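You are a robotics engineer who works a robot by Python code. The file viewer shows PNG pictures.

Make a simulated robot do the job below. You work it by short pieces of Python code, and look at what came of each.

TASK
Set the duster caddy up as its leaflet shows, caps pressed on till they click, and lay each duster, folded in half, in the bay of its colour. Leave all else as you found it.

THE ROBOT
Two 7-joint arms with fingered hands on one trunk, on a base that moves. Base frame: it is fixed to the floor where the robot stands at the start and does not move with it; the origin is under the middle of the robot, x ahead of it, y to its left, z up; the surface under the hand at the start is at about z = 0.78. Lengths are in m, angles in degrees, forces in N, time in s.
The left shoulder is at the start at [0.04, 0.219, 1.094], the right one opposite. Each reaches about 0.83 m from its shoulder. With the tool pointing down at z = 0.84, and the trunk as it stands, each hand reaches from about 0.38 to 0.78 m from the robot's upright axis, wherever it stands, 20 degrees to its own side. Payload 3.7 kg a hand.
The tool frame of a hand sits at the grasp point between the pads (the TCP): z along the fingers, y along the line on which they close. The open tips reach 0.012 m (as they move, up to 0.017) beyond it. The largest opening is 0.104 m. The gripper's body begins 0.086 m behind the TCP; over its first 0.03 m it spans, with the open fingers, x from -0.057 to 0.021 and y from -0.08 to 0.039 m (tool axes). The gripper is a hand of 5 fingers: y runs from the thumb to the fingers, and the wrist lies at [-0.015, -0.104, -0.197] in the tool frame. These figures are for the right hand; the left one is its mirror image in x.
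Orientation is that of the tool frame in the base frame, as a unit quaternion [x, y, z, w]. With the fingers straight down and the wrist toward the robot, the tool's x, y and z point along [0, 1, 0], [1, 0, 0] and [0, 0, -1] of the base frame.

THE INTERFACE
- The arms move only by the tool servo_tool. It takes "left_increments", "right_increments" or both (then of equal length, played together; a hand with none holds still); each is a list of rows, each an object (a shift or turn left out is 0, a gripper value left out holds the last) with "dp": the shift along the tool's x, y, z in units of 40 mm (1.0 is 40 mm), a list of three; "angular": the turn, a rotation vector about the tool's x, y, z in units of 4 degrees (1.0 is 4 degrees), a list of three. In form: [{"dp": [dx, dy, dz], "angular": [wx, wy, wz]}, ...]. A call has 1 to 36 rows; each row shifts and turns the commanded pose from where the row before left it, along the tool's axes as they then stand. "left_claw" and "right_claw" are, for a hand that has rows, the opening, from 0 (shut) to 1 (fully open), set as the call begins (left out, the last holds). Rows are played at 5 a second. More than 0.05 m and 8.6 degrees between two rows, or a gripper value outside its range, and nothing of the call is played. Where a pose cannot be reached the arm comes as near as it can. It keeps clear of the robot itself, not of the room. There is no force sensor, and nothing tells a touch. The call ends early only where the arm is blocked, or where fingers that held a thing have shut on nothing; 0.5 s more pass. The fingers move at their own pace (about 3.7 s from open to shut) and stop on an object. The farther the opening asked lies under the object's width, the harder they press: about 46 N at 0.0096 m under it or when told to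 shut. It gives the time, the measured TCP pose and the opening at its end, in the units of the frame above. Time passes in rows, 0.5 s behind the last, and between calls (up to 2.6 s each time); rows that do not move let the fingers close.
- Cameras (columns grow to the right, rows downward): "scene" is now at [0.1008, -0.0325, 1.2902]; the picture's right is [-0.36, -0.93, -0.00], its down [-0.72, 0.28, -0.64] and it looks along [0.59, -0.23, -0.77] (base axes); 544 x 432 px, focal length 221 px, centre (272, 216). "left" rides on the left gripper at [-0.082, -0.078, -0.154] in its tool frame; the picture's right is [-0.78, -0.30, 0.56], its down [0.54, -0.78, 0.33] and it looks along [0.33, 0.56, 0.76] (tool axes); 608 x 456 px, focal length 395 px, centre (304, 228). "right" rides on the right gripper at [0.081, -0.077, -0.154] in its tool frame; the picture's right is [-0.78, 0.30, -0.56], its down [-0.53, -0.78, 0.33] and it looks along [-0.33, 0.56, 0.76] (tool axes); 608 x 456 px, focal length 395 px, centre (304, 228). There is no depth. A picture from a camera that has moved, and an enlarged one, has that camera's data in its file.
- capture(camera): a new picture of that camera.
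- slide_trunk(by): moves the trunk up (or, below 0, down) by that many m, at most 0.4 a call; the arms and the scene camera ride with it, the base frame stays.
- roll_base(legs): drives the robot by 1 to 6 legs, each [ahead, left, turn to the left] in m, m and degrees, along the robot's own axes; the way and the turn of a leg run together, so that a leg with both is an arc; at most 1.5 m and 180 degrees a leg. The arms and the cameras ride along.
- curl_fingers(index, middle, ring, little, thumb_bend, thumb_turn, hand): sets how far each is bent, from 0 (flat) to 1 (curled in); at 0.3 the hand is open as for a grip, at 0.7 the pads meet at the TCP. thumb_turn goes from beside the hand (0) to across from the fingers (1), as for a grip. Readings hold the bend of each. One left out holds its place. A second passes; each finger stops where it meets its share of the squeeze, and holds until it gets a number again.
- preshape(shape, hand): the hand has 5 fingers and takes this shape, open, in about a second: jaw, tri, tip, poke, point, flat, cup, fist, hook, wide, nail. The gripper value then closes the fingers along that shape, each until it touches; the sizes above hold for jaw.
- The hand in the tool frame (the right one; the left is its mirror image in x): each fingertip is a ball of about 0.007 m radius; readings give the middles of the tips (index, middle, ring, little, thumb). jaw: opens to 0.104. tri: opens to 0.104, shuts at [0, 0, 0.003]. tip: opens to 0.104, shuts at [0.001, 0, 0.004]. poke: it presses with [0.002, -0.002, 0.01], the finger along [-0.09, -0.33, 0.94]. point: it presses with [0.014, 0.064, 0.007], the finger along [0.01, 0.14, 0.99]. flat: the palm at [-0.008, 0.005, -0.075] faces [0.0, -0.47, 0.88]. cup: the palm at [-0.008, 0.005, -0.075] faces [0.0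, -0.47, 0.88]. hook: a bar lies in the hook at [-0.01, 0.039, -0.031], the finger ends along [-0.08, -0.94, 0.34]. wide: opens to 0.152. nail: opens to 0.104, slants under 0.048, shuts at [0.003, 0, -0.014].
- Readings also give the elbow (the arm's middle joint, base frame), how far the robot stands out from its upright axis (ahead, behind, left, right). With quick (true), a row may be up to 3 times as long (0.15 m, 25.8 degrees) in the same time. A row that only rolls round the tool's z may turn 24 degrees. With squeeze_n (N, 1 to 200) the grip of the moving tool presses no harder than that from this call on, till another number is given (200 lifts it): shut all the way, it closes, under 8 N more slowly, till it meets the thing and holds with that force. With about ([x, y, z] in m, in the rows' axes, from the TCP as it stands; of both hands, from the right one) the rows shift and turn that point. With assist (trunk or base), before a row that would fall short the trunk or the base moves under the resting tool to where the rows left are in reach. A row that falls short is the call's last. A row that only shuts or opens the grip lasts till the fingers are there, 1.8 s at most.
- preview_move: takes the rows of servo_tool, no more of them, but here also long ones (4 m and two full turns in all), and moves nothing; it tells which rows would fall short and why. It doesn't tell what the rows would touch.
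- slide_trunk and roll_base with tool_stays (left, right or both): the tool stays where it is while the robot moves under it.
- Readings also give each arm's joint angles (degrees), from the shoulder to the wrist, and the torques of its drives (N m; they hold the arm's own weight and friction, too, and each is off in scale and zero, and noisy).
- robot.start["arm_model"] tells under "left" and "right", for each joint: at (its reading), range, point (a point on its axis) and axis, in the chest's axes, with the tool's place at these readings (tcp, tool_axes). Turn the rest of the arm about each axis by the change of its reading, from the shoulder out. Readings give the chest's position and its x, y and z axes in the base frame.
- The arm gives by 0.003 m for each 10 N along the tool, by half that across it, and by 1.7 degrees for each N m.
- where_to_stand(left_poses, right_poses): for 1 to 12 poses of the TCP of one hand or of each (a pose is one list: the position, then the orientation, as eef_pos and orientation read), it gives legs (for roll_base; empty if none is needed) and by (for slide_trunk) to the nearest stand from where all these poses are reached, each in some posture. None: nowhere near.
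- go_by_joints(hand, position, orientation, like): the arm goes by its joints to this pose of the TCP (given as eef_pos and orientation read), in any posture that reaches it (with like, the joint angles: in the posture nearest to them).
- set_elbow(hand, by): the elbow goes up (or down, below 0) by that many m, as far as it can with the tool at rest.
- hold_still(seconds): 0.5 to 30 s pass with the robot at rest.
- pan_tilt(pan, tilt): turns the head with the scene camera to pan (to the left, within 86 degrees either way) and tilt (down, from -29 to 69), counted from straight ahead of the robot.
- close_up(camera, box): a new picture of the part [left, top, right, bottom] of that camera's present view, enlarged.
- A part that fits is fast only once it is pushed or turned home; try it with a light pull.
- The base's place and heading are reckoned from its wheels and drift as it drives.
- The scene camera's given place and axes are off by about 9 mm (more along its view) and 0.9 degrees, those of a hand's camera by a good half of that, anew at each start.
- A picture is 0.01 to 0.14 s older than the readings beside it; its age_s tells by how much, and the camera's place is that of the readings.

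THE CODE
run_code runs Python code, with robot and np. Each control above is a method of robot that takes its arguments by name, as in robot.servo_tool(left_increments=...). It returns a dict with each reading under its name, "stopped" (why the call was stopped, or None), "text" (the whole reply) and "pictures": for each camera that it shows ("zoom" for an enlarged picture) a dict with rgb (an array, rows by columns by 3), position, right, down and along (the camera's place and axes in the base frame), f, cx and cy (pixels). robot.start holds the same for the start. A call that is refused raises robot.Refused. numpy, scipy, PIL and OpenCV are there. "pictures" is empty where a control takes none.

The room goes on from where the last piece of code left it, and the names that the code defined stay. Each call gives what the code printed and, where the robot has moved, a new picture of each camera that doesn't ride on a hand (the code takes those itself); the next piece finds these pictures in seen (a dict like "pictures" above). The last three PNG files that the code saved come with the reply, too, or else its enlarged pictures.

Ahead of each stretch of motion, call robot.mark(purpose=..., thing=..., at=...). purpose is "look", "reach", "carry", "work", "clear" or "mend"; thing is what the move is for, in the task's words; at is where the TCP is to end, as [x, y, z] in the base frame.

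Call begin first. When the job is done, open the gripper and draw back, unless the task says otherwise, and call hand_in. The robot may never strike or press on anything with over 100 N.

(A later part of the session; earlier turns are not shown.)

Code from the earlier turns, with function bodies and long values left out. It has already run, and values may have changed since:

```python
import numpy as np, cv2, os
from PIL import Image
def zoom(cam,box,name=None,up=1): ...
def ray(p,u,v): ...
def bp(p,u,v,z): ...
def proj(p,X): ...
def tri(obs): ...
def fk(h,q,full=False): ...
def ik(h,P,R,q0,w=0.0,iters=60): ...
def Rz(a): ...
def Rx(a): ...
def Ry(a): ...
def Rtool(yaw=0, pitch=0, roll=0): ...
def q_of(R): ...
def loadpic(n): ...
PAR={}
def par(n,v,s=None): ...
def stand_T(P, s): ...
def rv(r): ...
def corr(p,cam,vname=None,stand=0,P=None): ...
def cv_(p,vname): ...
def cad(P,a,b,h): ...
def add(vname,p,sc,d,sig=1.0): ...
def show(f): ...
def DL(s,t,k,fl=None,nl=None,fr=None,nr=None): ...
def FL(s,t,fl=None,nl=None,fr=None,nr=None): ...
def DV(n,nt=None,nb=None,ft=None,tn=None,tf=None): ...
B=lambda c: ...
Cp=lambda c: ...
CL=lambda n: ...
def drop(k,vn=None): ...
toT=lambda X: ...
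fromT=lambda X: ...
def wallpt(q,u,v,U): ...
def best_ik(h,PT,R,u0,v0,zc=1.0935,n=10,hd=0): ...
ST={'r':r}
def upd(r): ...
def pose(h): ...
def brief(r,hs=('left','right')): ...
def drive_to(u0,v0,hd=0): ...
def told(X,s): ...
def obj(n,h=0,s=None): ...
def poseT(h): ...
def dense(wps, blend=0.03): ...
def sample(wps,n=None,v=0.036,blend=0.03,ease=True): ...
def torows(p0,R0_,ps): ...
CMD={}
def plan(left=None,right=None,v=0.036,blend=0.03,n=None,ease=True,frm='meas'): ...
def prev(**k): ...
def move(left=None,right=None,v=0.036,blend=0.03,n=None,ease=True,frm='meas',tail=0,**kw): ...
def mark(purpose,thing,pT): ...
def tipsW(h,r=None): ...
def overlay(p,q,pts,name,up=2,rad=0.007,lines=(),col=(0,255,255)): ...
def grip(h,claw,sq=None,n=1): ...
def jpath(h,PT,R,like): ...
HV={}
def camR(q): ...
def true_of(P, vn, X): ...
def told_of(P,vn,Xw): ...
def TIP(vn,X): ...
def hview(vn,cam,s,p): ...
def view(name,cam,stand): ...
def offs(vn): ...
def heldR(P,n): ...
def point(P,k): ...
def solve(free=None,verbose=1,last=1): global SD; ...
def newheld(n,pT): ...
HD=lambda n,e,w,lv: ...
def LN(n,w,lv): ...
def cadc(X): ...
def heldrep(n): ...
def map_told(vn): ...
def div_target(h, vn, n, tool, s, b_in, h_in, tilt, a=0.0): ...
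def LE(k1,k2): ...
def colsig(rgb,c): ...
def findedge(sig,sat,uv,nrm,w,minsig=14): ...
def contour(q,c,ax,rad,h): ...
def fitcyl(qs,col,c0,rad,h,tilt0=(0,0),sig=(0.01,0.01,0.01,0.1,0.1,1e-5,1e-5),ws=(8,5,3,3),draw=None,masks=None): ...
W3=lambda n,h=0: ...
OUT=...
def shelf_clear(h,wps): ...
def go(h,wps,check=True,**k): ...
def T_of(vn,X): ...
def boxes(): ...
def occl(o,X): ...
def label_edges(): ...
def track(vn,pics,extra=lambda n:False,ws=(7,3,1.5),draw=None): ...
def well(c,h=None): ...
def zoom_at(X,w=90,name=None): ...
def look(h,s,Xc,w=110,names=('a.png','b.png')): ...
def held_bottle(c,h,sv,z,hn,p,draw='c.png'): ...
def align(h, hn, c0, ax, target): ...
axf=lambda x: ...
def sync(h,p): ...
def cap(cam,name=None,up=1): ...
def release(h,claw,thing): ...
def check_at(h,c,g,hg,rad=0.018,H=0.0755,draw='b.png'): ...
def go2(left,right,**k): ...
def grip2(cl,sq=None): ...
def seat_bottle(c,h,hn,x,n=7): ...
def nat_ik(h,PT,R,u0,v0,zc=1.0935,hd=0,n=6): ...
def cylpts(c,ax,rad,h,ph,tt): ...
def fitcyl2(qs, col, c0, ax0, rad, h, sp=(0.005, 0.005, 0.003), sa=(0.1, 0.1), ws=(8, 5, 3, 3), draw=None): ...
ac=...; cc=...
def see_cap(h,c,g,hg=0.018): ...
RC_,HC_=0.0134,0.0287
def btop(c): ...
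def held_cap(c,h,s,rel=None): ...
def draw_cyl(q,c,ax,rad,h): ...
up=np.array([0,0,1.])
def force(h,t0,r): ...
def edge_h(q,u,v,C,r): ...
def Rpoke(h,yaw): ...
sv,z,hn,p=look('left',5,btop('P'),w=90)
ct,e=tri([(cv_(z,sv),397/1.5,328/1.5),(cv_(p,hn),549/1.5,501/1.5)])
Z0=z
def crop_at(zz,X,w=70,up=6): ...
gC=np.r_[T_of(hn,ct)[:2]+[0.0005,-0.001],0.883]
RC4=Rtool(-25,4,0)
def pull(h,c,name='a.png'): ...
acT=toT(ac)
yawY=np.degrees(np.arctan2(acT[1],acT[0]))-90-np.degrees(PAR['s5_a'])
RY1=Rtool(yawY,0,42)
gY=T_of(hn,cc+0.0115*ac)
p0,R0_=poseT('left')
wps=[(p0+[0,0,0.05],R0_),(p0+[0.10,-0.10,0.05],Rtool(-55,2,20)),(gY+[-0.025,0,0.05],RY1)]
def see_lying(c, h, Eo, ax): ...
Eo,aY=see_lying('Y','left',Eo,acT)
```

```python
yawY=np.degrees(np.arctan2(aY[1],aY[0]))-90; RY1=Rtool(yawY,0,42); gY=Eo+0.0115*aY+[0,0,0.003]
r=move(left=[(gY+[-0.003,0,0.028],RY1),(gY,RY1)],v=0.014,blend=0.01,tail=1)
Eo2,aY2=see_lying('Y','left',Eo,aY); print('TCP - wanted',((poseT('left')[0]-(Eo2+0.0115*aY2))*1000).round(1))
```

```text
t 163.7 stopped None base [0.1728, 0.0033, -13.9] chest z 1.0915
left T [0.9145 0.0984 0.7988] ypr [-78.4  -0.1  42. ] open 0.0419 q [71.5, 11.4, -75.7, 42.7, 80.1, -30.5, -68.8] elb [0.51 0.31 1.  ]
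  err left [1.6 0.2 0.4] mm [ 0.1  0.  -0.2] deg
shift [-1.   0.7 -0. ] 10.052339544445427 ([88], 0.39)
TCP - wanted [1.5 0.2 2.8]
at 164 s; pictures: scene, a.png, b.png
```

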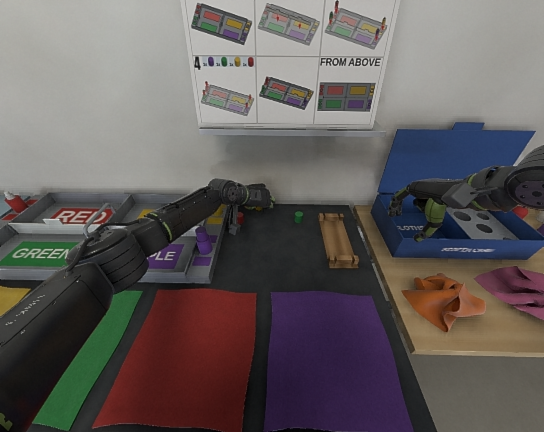

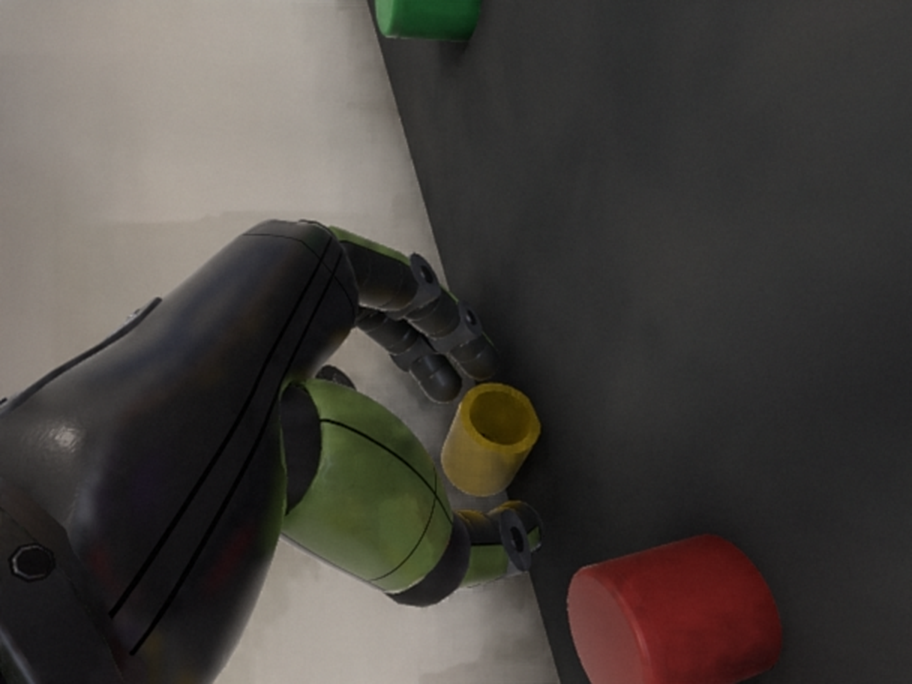

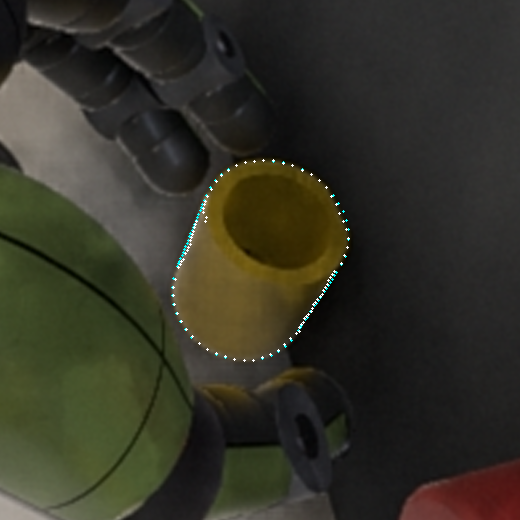

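```python
r=grip('left',0.15,5); assert r['left_opening']>0.018
p0,R0_=poseT('left'); lay=np.array([0.655,-0.055,p0[2]]); RY2=Rtool(-40,0,42)
mark('mend','yellow cap',lay)
r=move(left=[(p0+[-0.01,0,0.05],R0_),(p0+[-0.10,-0.07,0.06],Rtool(-65,0,42)),(lay+[0,0,0.035],RY2)],v=0.03,tail=1); print(np.array(r['left_fingertips'])[[0,1,4]])
assert r['left_opening']>0.018
r=move(left=[(lay+[0,0,0.0003],RY2)],v=0.014,tail=1)
p=cap('left','a.png',1.5); print(r['left_joint torques'])
```

```text
t 164.8 stopped None base [0.1728, 0.0033, -13.9] chest z 1.0916
left T [0.9143 0.0983 0.7996] ypr [-78.2  -0.1  42. ] open 0.0194 q [71.6, 11.4, -75.8, 42.8, 80.0, -30.5, -68.6] elb [0.51 0.31 1.  ]
  tips [[-0.0094, 0.018, 0.0034], [0.0089, 0.0165, 0.0037], [0.0007, -0.0183, 0.0039]]
t 168.0 stopped None base [0.1728, 0.0033, -13.9] chest z 1.0929
left T [ 0.6541 -0.0553  0.8337] ypr [-40.    0.3  42.1] open 0.0205 q [66.8, -5.3, -86.9, 91.3, 12.6, -98.5, 33.5] elb [0.5  0.21 0.97]
  err left [-0.9 -0.3 -0.9] mm [-0.1 -0.3  0. ] deg
[[-0.0094  0.0165  0.0038]
 [ 0.0089  0.0165  0.0044]
 [ 0.0007 -0.0183  0.0039]]
t 169.5 stopped None base [0.1728, 0.0033, -13.9] chest z 1.0929
left T [ 0.6552 -0.0548  0.8002] ypr [-40.   -0.3  41.9] open 0.0193 q [63.9, -5.2, -89.1, 88.4, 10.5, -95.2, 34.7] elb [0.49 0.21 0.96]
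  err left [0.2 0.2 0.3] mm [0.1 0.3 0. ] deg
[13.28, -2.84, 5.45, 3.8, -0.64, -0.16, -0.17]
at 169 s; pictures: scene, a.png
```

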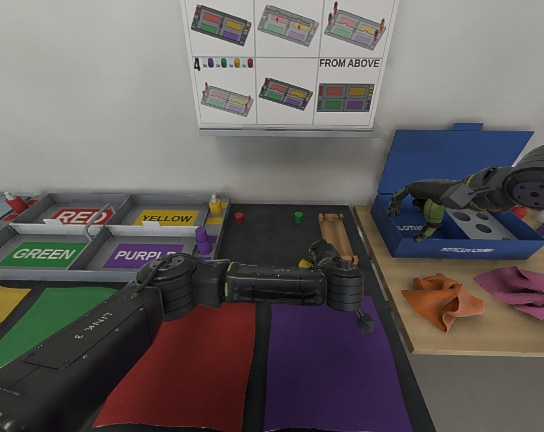

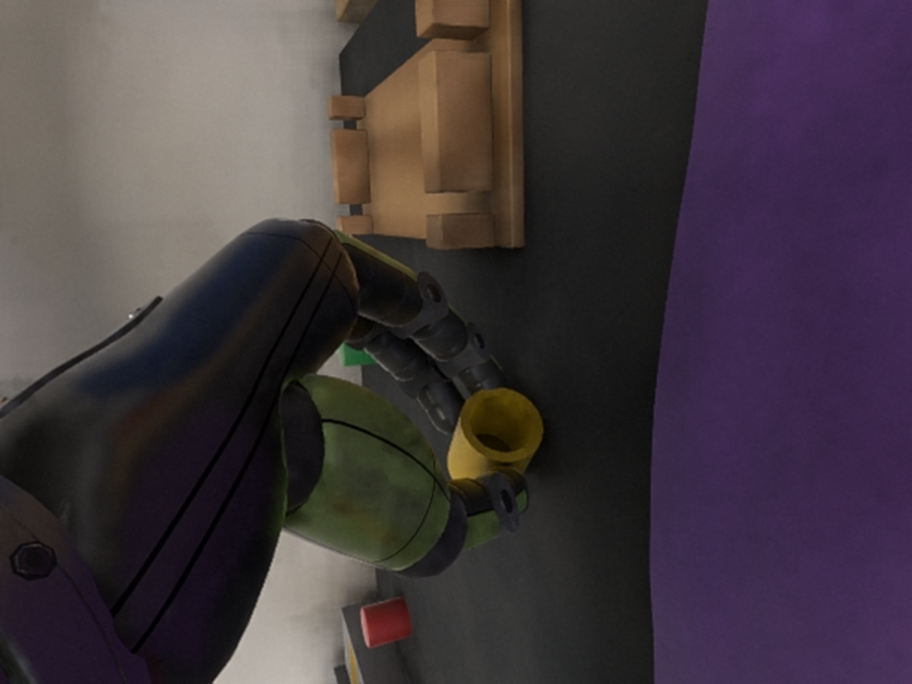

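```python
r=upd(robot.servo_tool(left_increments=[{'dp':[0,0,0]}],left_claw=0.42)); brief(r,['left'])
p0,R0_=poseT('left'); aY=Rz(-40)@np.array([0,1.,0]); Eo=p0-0.013*aY; Eo[2]=0.782+RC_
RY3=Rtool(-40,0,-42)
r=go('left',[(p0+[0,0,0.03],Rtool(-40,0,32)),(p0+[0,0,0.04]+0.006*aY,Rtool(-40,0,0)),(p0+[0,0,0.028]+0.006*aY,RY3)],v=0.034,tail=1)
z=zoom_at(fromT(p0),90,'c.png')
Eo,aY=see_lying('Y','left',Eo,aY)
```

```text
t 170.9 stopped None base [0.1728, 0.0033, -13.9] chest z 1.0929
left T [ 0.6552 -0.0545  0.7999] ypr [-39.9  -0.3  41.8] open 0.0419 q [63.9, -5.2, -89.1, 88.5, 10.5, -95.1, 34.7] elb [0.49 0.21 0.96]
clear 0.132 every row is in reach
t 174.1 stopped None base [0.1728, 0.0033, -13.9] chest z 1.0926
left T [ 0.6584 -0.0508  0.8277] ypr [-40.    0.1 -41.8] open 0.0419 q [48.7, 12.6, -47.7, 80.1, 75.5, -63.1, 16.0] elb [0.46 0.32 0.9 ]
  err left [-0.6 -0.8 -0.2] mm [ 0.1 -0.2 -0. ] deg
shift [ 0.5  3.  -0. ] 47.89438138150615 ([58], 0.22)
at 174 s; pictures: scene, c.png, a.png, b.png
```

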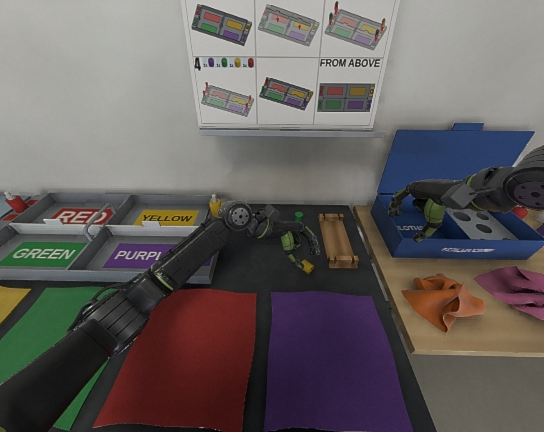

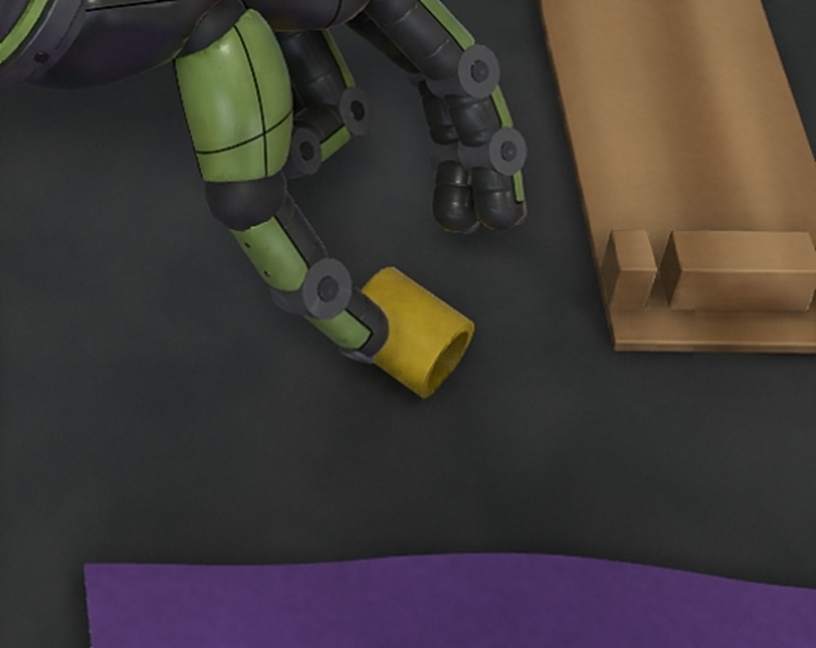

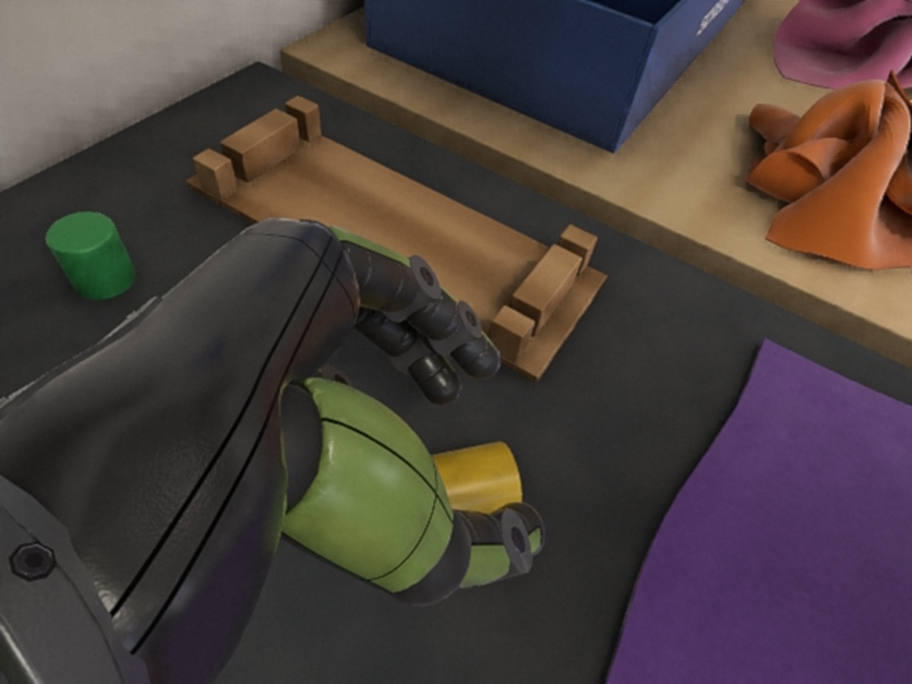

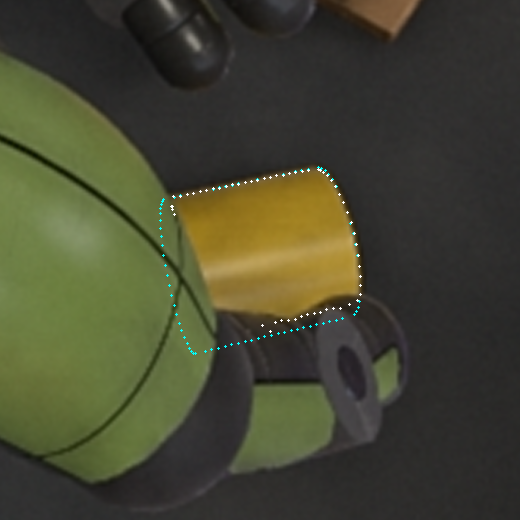

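```python
yawY=np.degrees(np.arctan2(aY[1],aY[0]))-90; RY3=Rtool(yawY,0,-42); gY=Eo+(0.0145+0.0028)*aY+[0,0,0.003]
r=go('left',[(gY,RY3)],v=0.012,tail=1)
assert ST['r']['left_elbow'][2]>0.85
Eo2,aY2=see_lying('Y','left',Eo,aY); p0,R0_=poseT('left'); print('TCP - wanted',((p0-(Eo2+0.0173*aY2))*1000).round(1))
```

```text
clear 0.134 every row is in reach
t 175.2 stopped None base [0.1728, 0.0033, -13.9] chest z 1.0926
left T [ 0.6594 -0.0484  0.7974] ypr [-42.1  -0.2 -41.9] open 0.0419 q [47.3, 11.5, -47.9, 75.0, 77.7, -62.5, 8.8] elb [0.45 0.31 0.89]
  err left [ 0.5  0.3 -1. ] mm [ 0.2  0.1 -0. ] deg
shift [-0.1  0.4 -0. ] 47.74134427362983 ([83], 0.27)
TCP - wanted [ 0.2 -0.4  3.1]
at 175 s; pictures: scene, a.png, b.png
```

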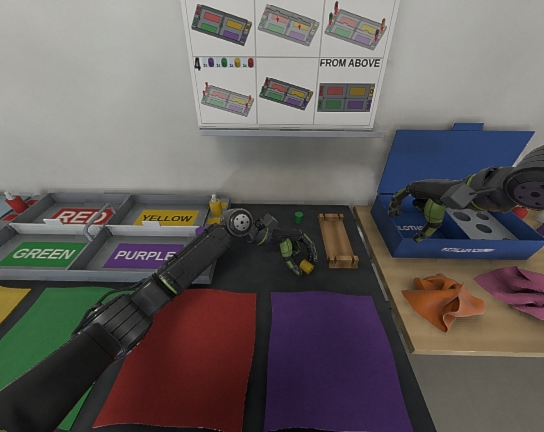

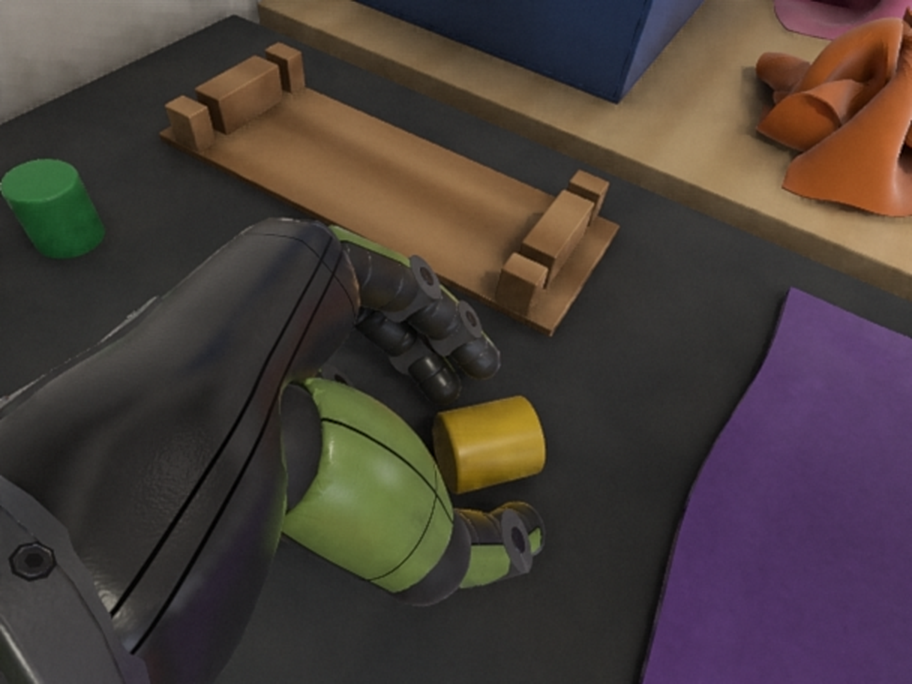

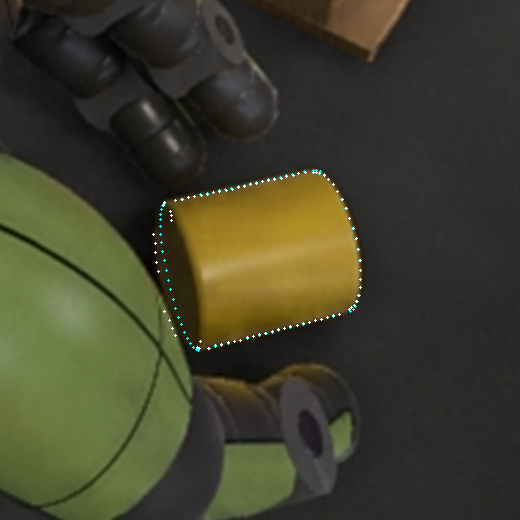

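```python
relY=R0_.T@(Eo2-p0)
r=grip('left',0.15,5); assert r['left_opening']>0.018
nY,e=tri([(cv_(Z0,'S19n'),520/1.5,19/1.5),(cv_(HV['H17n'],'H17n'),744/1.5,178/1.5),(cv_(HV['H13n'],'H13n'),308/1.5,141/1.5)]); print('nozzle',(toT(nY-btop('Y'))*1000).round(1),np.round(e,4))
RV=Rtool(-38,0,48); hv=T_of('H18n',nY)+[0,0,0.014]-RV@relY
p0,R0_=poseT('left')
mark('mend','yellow cap',hv-[0,0,0.035])
r=go('left',[(p0+[0,0,0.06],R0_),(p0+[0.04,0.04,0.135],Rtool(-40,0,-10)),(hv+[-0.035,-0.05,0.015],Rtool(-38,0,40)),(hv,RV)],v=0.032,tail=1)
print(np.array(r['left_fingertips'])[[0,1,4]])
sv,z,hn,p=look('left',5,btop('Y'),w=100); track(sv,[z]); track(hn,[p],draw='b.png'); print(offs(hn))
zh=zoom('left',[260,220,440,355]); qh=cv_(zh,hn)
pT,R=poseT('left'); mid=true_of(PAR,hn,fromT(pT+R@np.array([0.0004,0,0.0033]))); c0=true_of(PAR,hn,fromT(pT+R@relY)); print('tip middle',(toT(mid-nY)*1000).round(1),'from pick',(toT(c0-nY)*1000).round(1))
c0=np.r_[mid[:2],c0[2]]
overlay(zh,qh,[],'c.png',2,lines=draw_cyl(qh,c0,up,RC_,HC_)+draw_cyl(qh,nY-0.012*up,up,0.006,0.012)+draw_cyl(qh,nY-0.0243*up,up,0.0094,0.012))
```

```text
t 176.3 stopped None base [0.1728, 0.0033, -13.9] chest z 1.0926
left T [ 0.6594 -0.0483  0.7977] ypr [-42.1  -0.2 -41.9] open 0.0218 q [47.3, 11.5, -47.9, 75.1, 77.7, -62.5, 8.9] elb [0.45 0.31 0.89]
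  tips [[-0.0092, 0.0164, 0.0048], [0.0096, 0.0169, 0.0042], [0.0005, -0.0189, 0.0024]]
nozzle [0.1 1.  1.7] [0.0002 0.0003 0.0004]
clear 0.032 every row is in reach
t 180.3 stopped None base [0.1728, 0.0033, -13.9] chest z 1.0918
left T [0.8532 0.228  0.9146] ypr [-38.2   0.   48.3] open 0.0211 q [75.8, 29.7, -74.5, 84.3, 25.5, -68.1, 4.5] elb [0.49 0.4  1.03]
  err left [ 1.3  0.2 -0.8] mm [ 0.3 -0.2 -0.2] deg
[[-0.0092  0.0164  0.0048]
 [ 0.0096  0.0169  0.0042]
 [ 0.     -0.0182  0.0025]]
S20n 28 rms 0.43 []
H20n 33 rms 0.43 []
[ 2.5 -4.2  0.3]
tip middle [ 2.   0.1 25.7] from pick [ 2.   0.6 10.4]
at 180 s; pictures: scene, a.png, b.png, c.png
```

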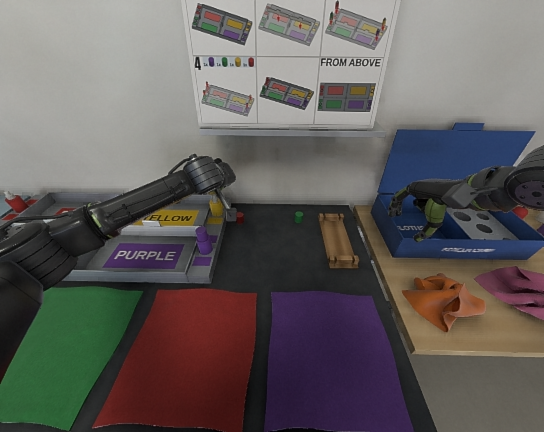

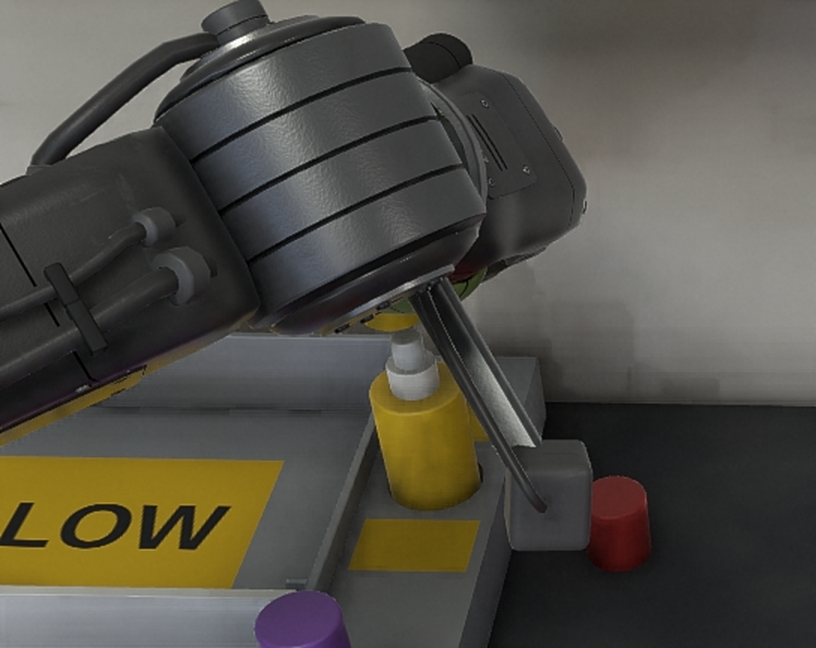

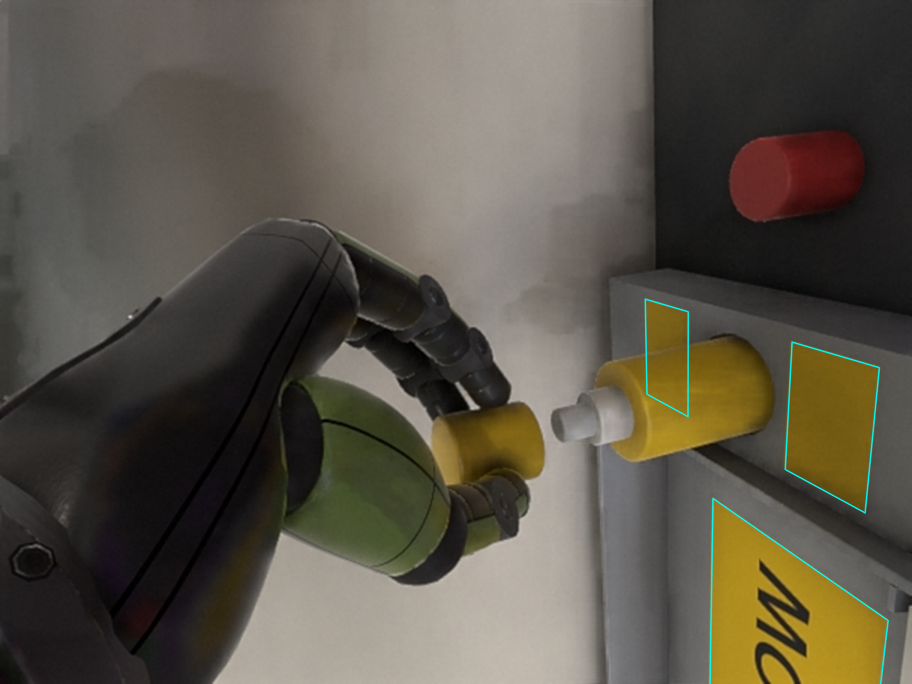

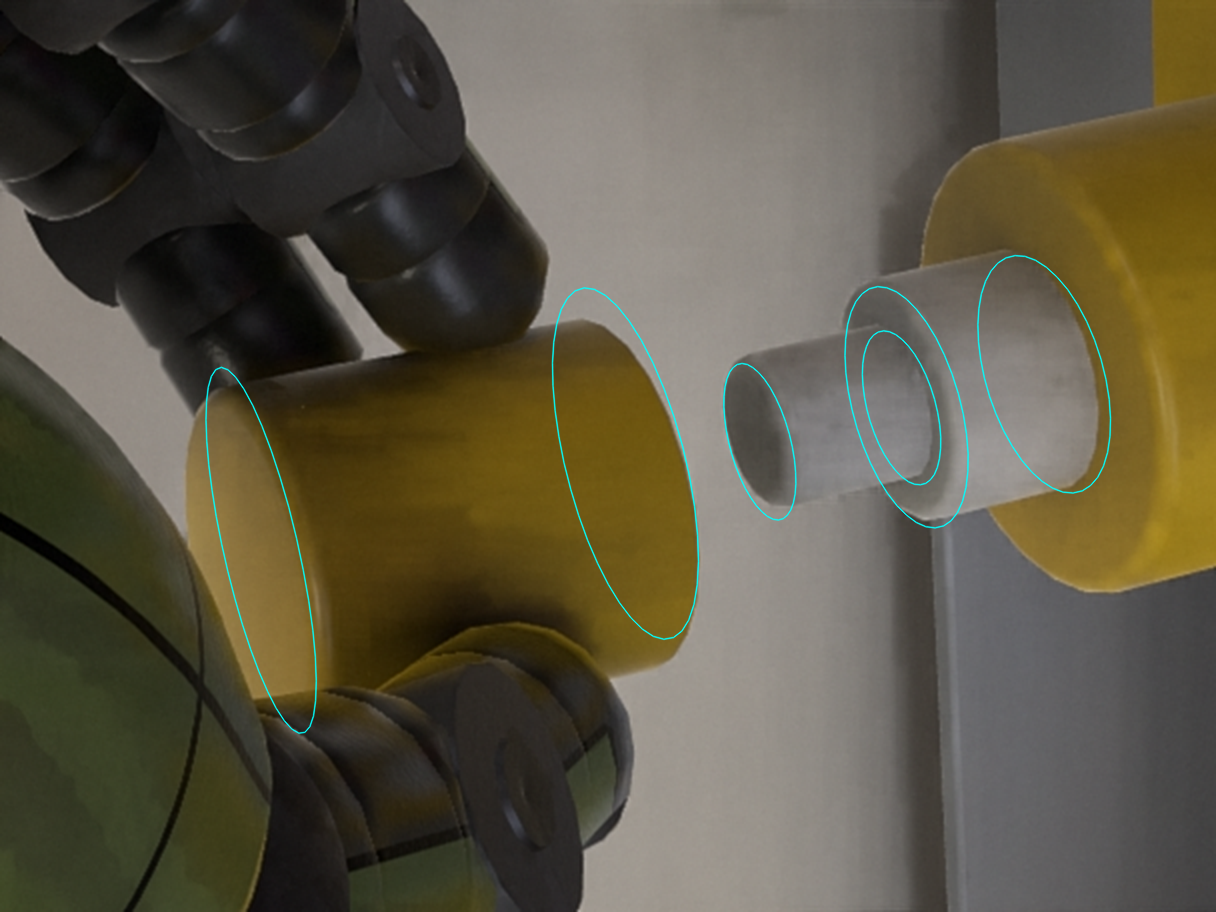

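```python
fw=(nY-qh['position']); fw[2]=0; fw/=np.linalg.norm(fw); dd=np.cross(up,fw); dd*=np.sign(dd@qh['down'])
c_=c0+0.0019*dd+0.0008*fw; a_=up-0.055*fw-0.02*dd; a_/=np.linalg.norm(a_); nY2=nY-0.0008*dd
w1=align('left',hn,c_,a_,nY2+[0,0,0.003]); w2=align('left',hn,c_,a_,nY2+[0,0,-0.0205])
r=go('left',[w1,w2],n=7,blend=0.002,tail=1); print(np.array(r['left_fingertips'])[[0,1,4]],r['left_joint torques'])
zh=zoom('left',[260,220,440,355],'a.png',1.5)
```

```text
clear 0.035 every row is in reach
t 182.0 stopped None base [0.1728, 0.0033, -13.9] chest z 1.0918
left T [0.8524 0.2252 0.8836] ypr [-38.2  -0.1  44.5] open 0.0212 q [73.1, 29.4, -73.9, 82.4, 26.5, -65.4, 5.3] elb [0.49 0.4  1.01]
  err left [ 0.5 -0.7  0.4] mm [-0.3  0.1  0. ] deg
[[-0.0074  0.0151  0.0039]
 [ 0.0092  0.0181  0.0039]
 [-0.0001 -0.018   0.0024]] [16.38, 0.28, 6.17, 3.76, -0.71, 0.27, -0.13]
at 182 s; pictures: scene, a.png
```

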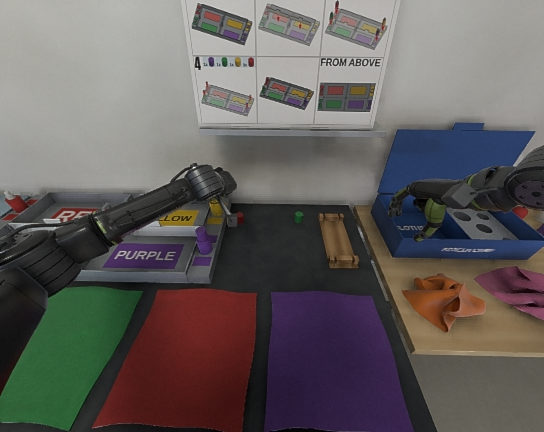

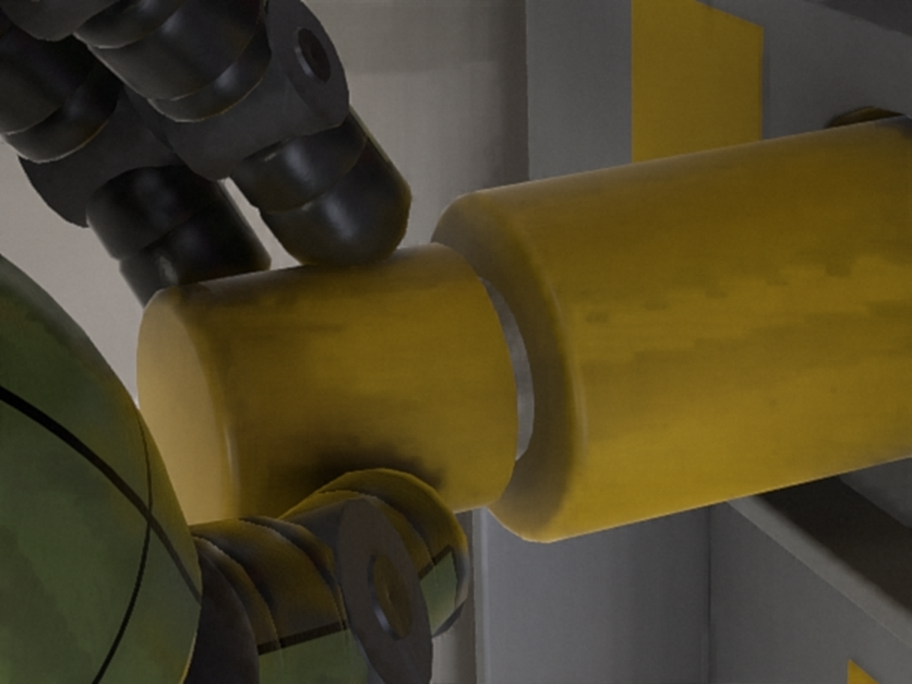

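```python
SOFF=[0.012]
def shelf_clear(h,wps):
    W=[poseT(h)]+list(wps); m=9
    for p,R in sample(W,60):
        O=OUT*([1,1,1] if h=='left' else [-1,1,1]); X=O@R.T+p+[SOFF[0],0,0]
        d=np.maximum(0,np.maximum(np.array([0.84,-0.225,1.085])-X,X-np.array([0.97,0.225,1.45]))); m=min(m,np.linalg.norm(d,axis=1).min(),0.962-X[:,0].max())
    return round(m,3)
mark('work','yellow cap',T_of(hn,nY2)+[0,0,0.018])
r=upd(robot.servo_tool(left_increments=[{'dp':[0,0,0]}],left_claw=0.33,squeeze_n=200)); brief(r,['left'])
p0,R0_=poseT('left'); RPr=Rtool(-22,7,0); topY=T_of(hn,nY2)*[1,1,0]+[0,0,0.893]; ov=topY+[0,0,0.0095+0.009]-0.002*RPr[:,1]*[1,1,0]
r=go('left',[(p0+[0,0,0.032],Rtool(-37,1,40)),(ov,RPr)],v=0.03)
r=grip('left',0.0,200)
sv,z,hn,p=look('left',5,btop('Y'),w=90); track(sv,[z]); track(hn,[p]); print(offs(hn)); Z0y=z
```

```text
t 183.3 stopped None base [0.1728, 0.0033, -13.9] chest z 1.0918
left T [0.8521 0.225  0.8837] ypr [-38.2   0.   44.6] open 0.0346 q [73.0, 29.4, -73.9, 82.4, 26.4, -65.4, 5.3] elb [0.49 0.4  1.01]
clear 0.007 every row is in reach
Traceback (most recent call last):
  File "code86", line 12, in <module>
    r=go('left',[(p0+[0,0,0.032],Rtool(-37,1,40)),(ov,RPr)],v=0.03)
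  File "code36", line 13, in go
    assert c>0.012 and 'fall short' not in t
           ^^^^^^^^^^^^^^^^^^^^^^^^^^^^^^^^^
AssertionError
at 183 s; pictures: scene
```

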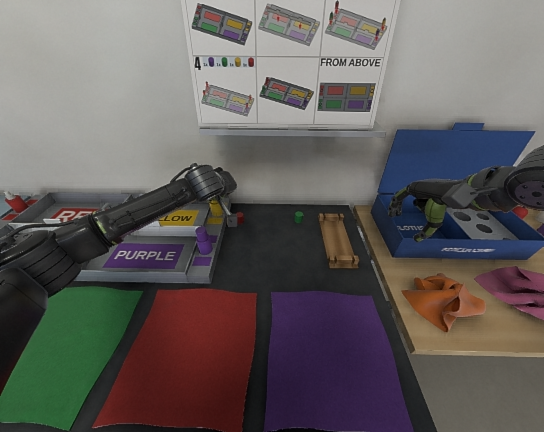

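```python
for yf,pf in[(-22,7),(-10,8),(-5,10),(-22,10),(-35,10)]:
    Rf=Rtool(yf,pf,0); ov=topY+[0,0,0.0185]-0.002*Rf[:,1]*[1,1,0]
    for pm in(0,10,16):
        print(yf,pf,pm,shelf_clear('left',[(p0+[0,0,0.03],Rtool(-36,3,42)),(ov+[-0.01,0,0.002],Rtool((yf-36)/2,pm+3,20)),(ov,Rf)]),end=' | ')
    print()
```

```text
-22 7 0 0.011 | -22 7 10 0.015 | -22 7 16 0.018 | 
-10 8 0 0.01 | -10 8 10 0.015 | -10 8 16 0.018 | 
-5 10 0 0.01 | -5 10 10 0.015 | -5 10 16 0.018 | 
-22 10 0 0.011 | -22 10 10 0.015 | -22 10 16 0.018 | 
-35 10 0 0.011 | -35 10 10 0.015 | -35 10 16 0.018 |
at 183 s; pictures: none, as the robot has not moved
```

```python
RPr=Rtool(-22,8,0); ov=topY+[0,0,0.0185]-0.002*RPr[:,1]*[1,1,0]
r=go('left',[(p0+[0,0,0.03],Rtool(-36,3,42)),(ov+[-0.01,0,0.002],Rtool(-29,19,20)),(ov,RPr)],v=0.03)
r=grip('left',0.0,200)
sv,z,hn,p=look('left',5,btop('Y'),w=90); track(sv,[z]); track(hn,[p]); print(offs(hn)); Z0y=z
```

```text
clear 0.018 every row is in reach
t 185.9 stopped None base [0.1728, 0.0033, -13.9] chest z 1.092
left T [0.8508 0.2301 0.9113] ypr [-21.9   7.7   0. ] open 0.0346 q [72.7, 32.8, -57.1, 70.5, 60.9, -61.6, 9.4] elb [0.48 0.42 1.02]
  err left [-0.1 -0.1 -0.2] mm [0.1 0.2 0.1] deg
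t 187.8 stopped None base [0.1728, 0.0033, -13.9] chest z 1.092
left T [0.8508 0.2301 0.9113] ypr [-21.9   7.9   0.1] open 0.0 q [72.6, 32.8, -57.2, 70.6, 60.7, -61.6, 9.4] elb [0.48 0.42 1.02]
  tips [[-0.0091, 0.003, 0.0031], [0.0086, 0.0027, 0.0042], [0.0005, -0.0066, 0.0031]]
S21n 32 rms 0.47 []
H21n 33 rms 1.29 [(('LN', ('DL', -1, 1, 1, 1, 1), ('DL', -1, 1, 1, 1, 
[ 1.9 -4.3 -0.7]
at 188 s; pictures: scene, a.png, b.png
```

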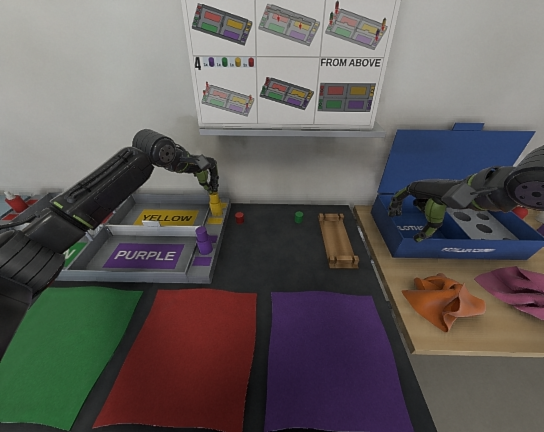

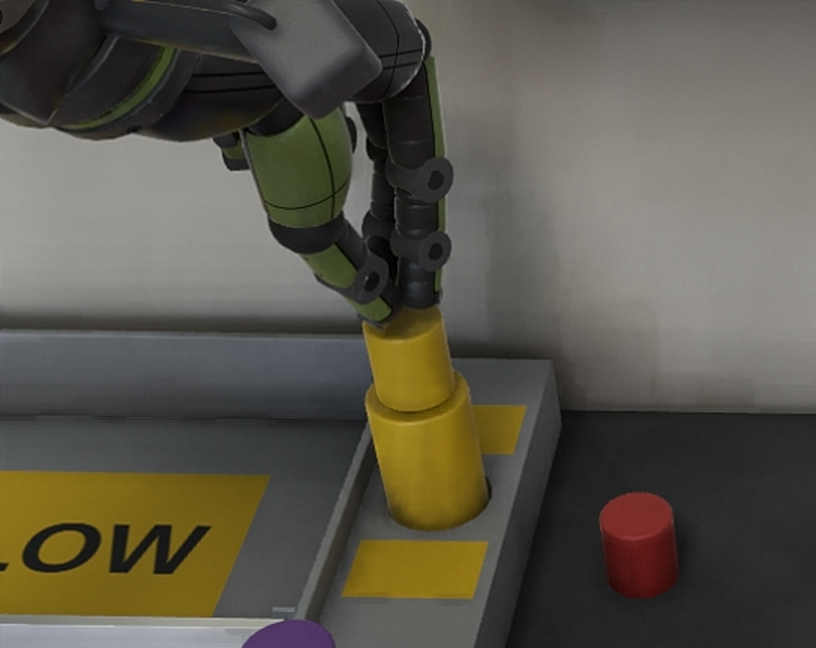

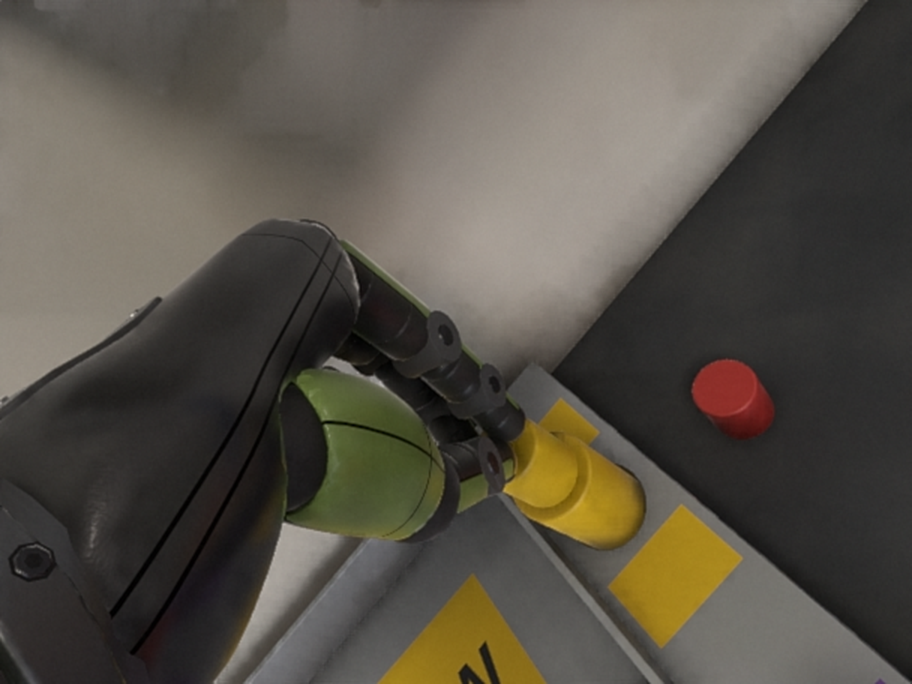

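```python
def press(h,c,ctW,hn,depth=0.024):
    tp_=tipsW(h)[[0,1,4]]; cen=toT(tp_.mean(0)); low=toT(tp_)[:,2].min(); tgt=T_of(hn,ctW)
    p0,R0_=poseT(h); touch=p0+np.r_[tgt[:2]-cen[:2],tgt[2]+0.0055-low]; print('shift to touch',((touch-p0)*1000).round(1))
    t0=ST['r'][h+'_joint torques']
    rows=torows(p0,R0_,[(touch+[0,0,d],R0_) for d in(0.003,-0.003,-depth*0.45,-depth*0.75,-depth,-depth)])
    r=upd(robot.servo_tool(**{h+'_increments':rows})); brief(r,[h]); CMD[h]=(touch-[0,0,depth],R0_) if not r['stopped'] else poseT(h)
    print('force',force(h,t0,r),'from touch',((poseT(h)[0]-touch)*1000).round(1),np.array(r[h+'_fingertips'])[[0,1,4]].tolist()); return touch,t0
ctY=bp(cv_(z,sv),403/1.5,326/1.5,btop('Y')[2]+0.0096); print((toT(ctY-btop('Y'))*1000).round(1))
ctY=(ctY+np.r_[nY2[:2],ctY[2]])/2
touch,t0_=press('left','Y',ctY,hn)
Z1y=zoom_at(btop('Y'),90,'b.png')
def crop_at(zz,X,s,w=100,up=4):
    uv=proj(corr(zz,'scene',None,s),X); x0,y0=max(0,int(uv[0]-w/2)),max(0,int(uv[1]-w*0.7))
    im=zz['rgb'][y0:y0+int(w*1.4),x0:x0+w].astype(float); im=np.clip((im/190)**0.8*255,0,255).astype(np.uint8)
    return cv2.resize(im,(w*up,int(w*1.4)*up),interpolation=cv2.INTER_CUBIC)
Image.fromarray(np.hstack([crop_at(zz,btop('Y')-[0,0,0.012],5,80,6) for zz in(Z0y,Z1y)])).save('a.png')
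```

```text
[-3.3 -0.5  9.6]
shift to touch [  1.2  -0.9 229.8]
Traceback (most recent call last):
  File "code89", line 11, in <module>
    touch,t0_=press('left','Y',ctY,hn)
              ~~~~~^^^^^^^^^^^^^^^^^^^
  File "code89", line 7, in press
    r=upd(robot.servo_tool(**{h+'_increments':rows})); brief(r,[h]); CMD[h]=(touch-[0,0,depth],R0_) if not r['stopped'] else poseT(h)
          ~~~~~~~~~~~~~~~~^^^^^^^^^^^^^^^^^^^^^^^^^^
Refused: row 1 steps farther than a row can; nothing moved
at 188 s; pictures: scene
```

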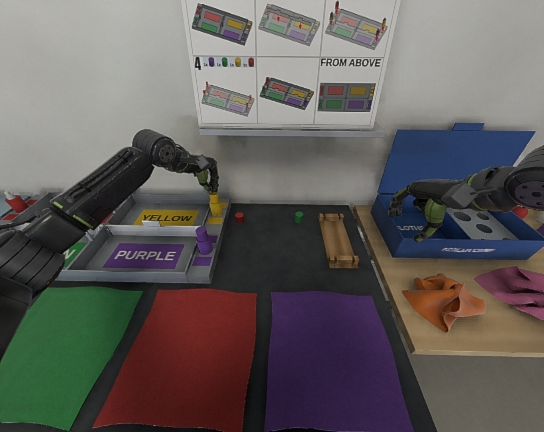

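```python
def press(h,c,ctW,hn,depth=0.024):
    tp_=tipsW(h)[[0,1,4]]; cen=toT(tp_.mean(0)); low=tp_[:,2].min(); tgt=T_of(hn,ctW)
    p0,R0_=poseT(h); touch=p0+np.r_[tgt[:2]-cen[:2],tgt[2]+0.0055-low]; print('shift to touch',((touch-p0)*1000).round(1))
    assert np.linalg.norm(touch-p0)<0.02
    t0=ST['r'][h+'_joint torques']
    rows=torows(p0,R0_,[(touch+[0,0,d],R0_) for d in(0.003,-0.003,-depth*0.45,-depth*0.75,-depth,-depth)])
    r=upd(robot.servo_tool(**{h+'_increments':rows})); brief(r,[h]); CMD[h]=(touch-[0,0,depth],R0_) if not r['stopped'] else poseT(h)
    print('force',force(h,t0,r),'from touch',((poseT(h)[0]-touch)*1000).round(1),np.array(r[h+'_fingertips'])[[0,1,4]].tolist()); return touch,t0
def crop_at(zz,X,s,w=100,up=4):
    uv=proj(corr(zz,'scene',None,s),X); x0,y0=max(0,int(uv[0]-w/2)),max(0,int(uv[1]-w*0.7))
    im=zz['rgb'][y0:y0+int(w*1.4),x0:x0+w].astype(float); im=np.clip((im/190)**0.8*255,0,255).astype(np.uint8)
    return cv2.resize(im,(w*up,int(w*1.4)*up),interpolation=cv2.INTER_CUBIC)
touch,t0_=press('left','Y',ctY,hn)
Z1y=zoom_at(btop('Y'),90,'b.png')
Image.fromarray(np.hstack([crop_at(zz,btop('Y')-[0,0,0.012],5,80,6) for zz in(Z0y,Z1y)])).save('a.png')
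```

```text
shift to touch [ 1.2 -0.9 -7.2]
t 189.5 stopped stopped in row 6 (left hand): the arm was blocked; the commanded pose is now the measured one base [0.1729, 0.0033, -13.9] chest z 1.0919
left T [0.8572 0.2278 0.9025] ypr [-22.1   9.7   0.2] open 0.0 q [71.0, 32.4, -56.6, 70.1, 59.4, -58.7, 8.9] elb [0.48 0.42 1.01]
force [ 0.6  0.2 -4.1] from touch [ 5.8 -1.2 -2. ] [[-0.0089, 0.0007, 0.0027], [0.009, -0.0012, 0.0015], [0.0005, 0.0019, -0.0015]]
at 190 s; pictures: scene, b.png, a.png
```

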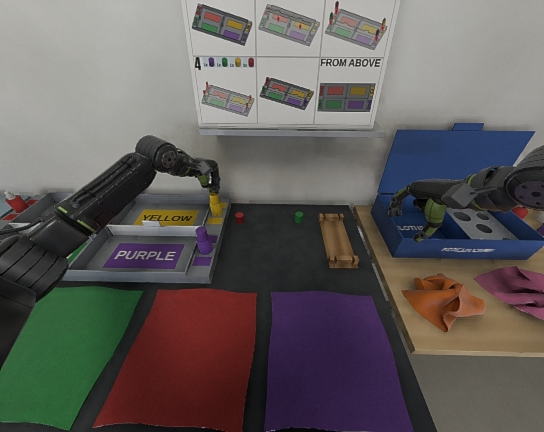

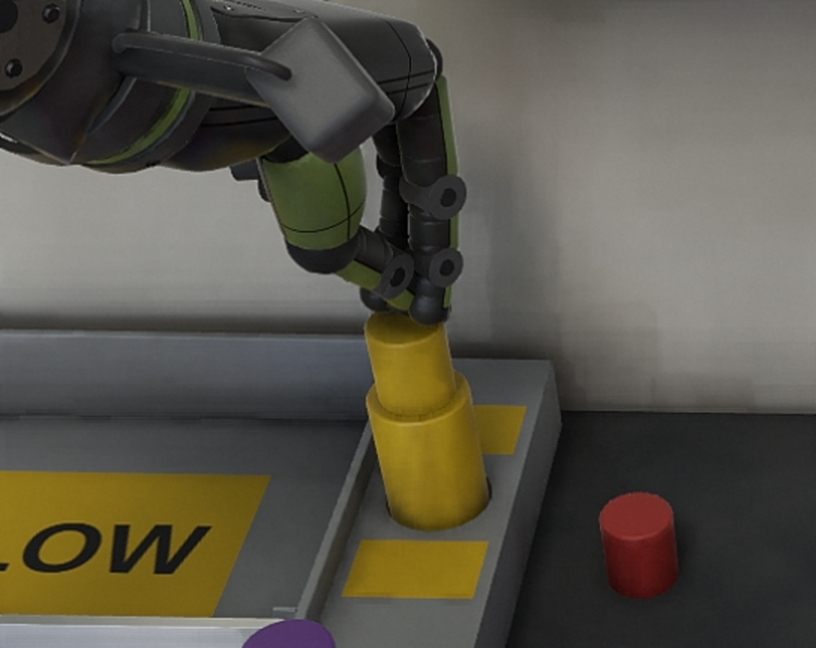

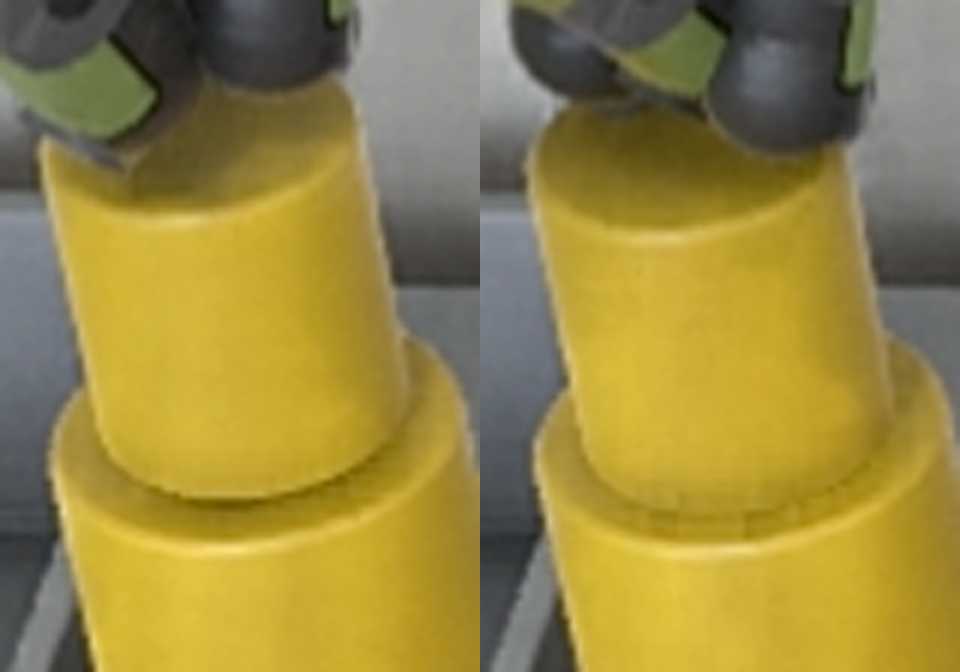

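```python
def pullcheck(h,c,ctW,hn,R):
    p0,R0_=poseT(h); t=T_of(hn,ctW); g=np.r_[t[:2],t[2]-0.012]
    r=move(**{h:[(np.r_[t[:2],p0[2]+0.009],R)]},n=2,ease=False,tail=4,**{h+'_claw':0.35},squeeze_n=6)
    assert ST['r'][h+'_opening']>0.031
    r=move(**{h:[(g,R)]},n=3,tail=0)
    r=grip(h,0.15,6)
    return pull(h,c)
p0,R0_=pullcheck('left','Y',ctY,hn,Rtool(-22,6,0))
```

```text
t 191.3 stopped None base [0.1728, 0.0033, -13.9] chest z 1.092
left T [0.8498 0.2291 0.9095] ypr [-22.1   5.6  -0.1] open 0.0383 q [73.3, 31.4, -57.0, 68.4, 61.4, -63.8, 8.2] elb [0.48 0.42 1.02]
  err left [-1.8  0.2 -2. ] mm [ 0.1  0.4 -0.1] deg
t 192.2 stopped None base [0.1728, 0.0033, -13.9] chest z 1.092
left T [0.8514 0.2293 0.8825] ypr [-22.1   6.    0.1] open 0.0385 q [70.5, 31.3, -57.2, 68.1, 60.0, -60.7, 8.0] elb [0.48 0.41 1.01]
  err left [-0.2  0.4 -0.5] mm [ 0.1 -0.1 -0.1] deg
t 193.5 stopped None base [0.1728, 0.0033, -13.9] chest z 1.092
left T [0.8514 0.2294 0.8828] ypr [-22.1   6.    0.1] open 0.0227 q [70.5, 31.3, -57.2, 68.1, 60.0, -60.7, 8.0] elb [0.48 0.41 1.01]
  tips [[-0.0071, 0.017, 0.0039], [0.0094, 0.0187, 0.004], [-0.0006, -0.0181, 0.003]]
t 194.6 stopped None base [0.1728, 0.0033, -13.9] chest z 1.092
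left T [0.8521 0.2293 0.8882] ypr [-22.1   5.8   0.1] open 0.022 q [71.1, 31.2, -57.0, 67.9, 60.2, -61.3, 7.8] elb [0.48 0.41 1.01]
  err left [ 0.7 -0.2 -0.6] mm [ 0.   0.2 -0.1] deg
at 195 s; pictures: scene, a.png
```

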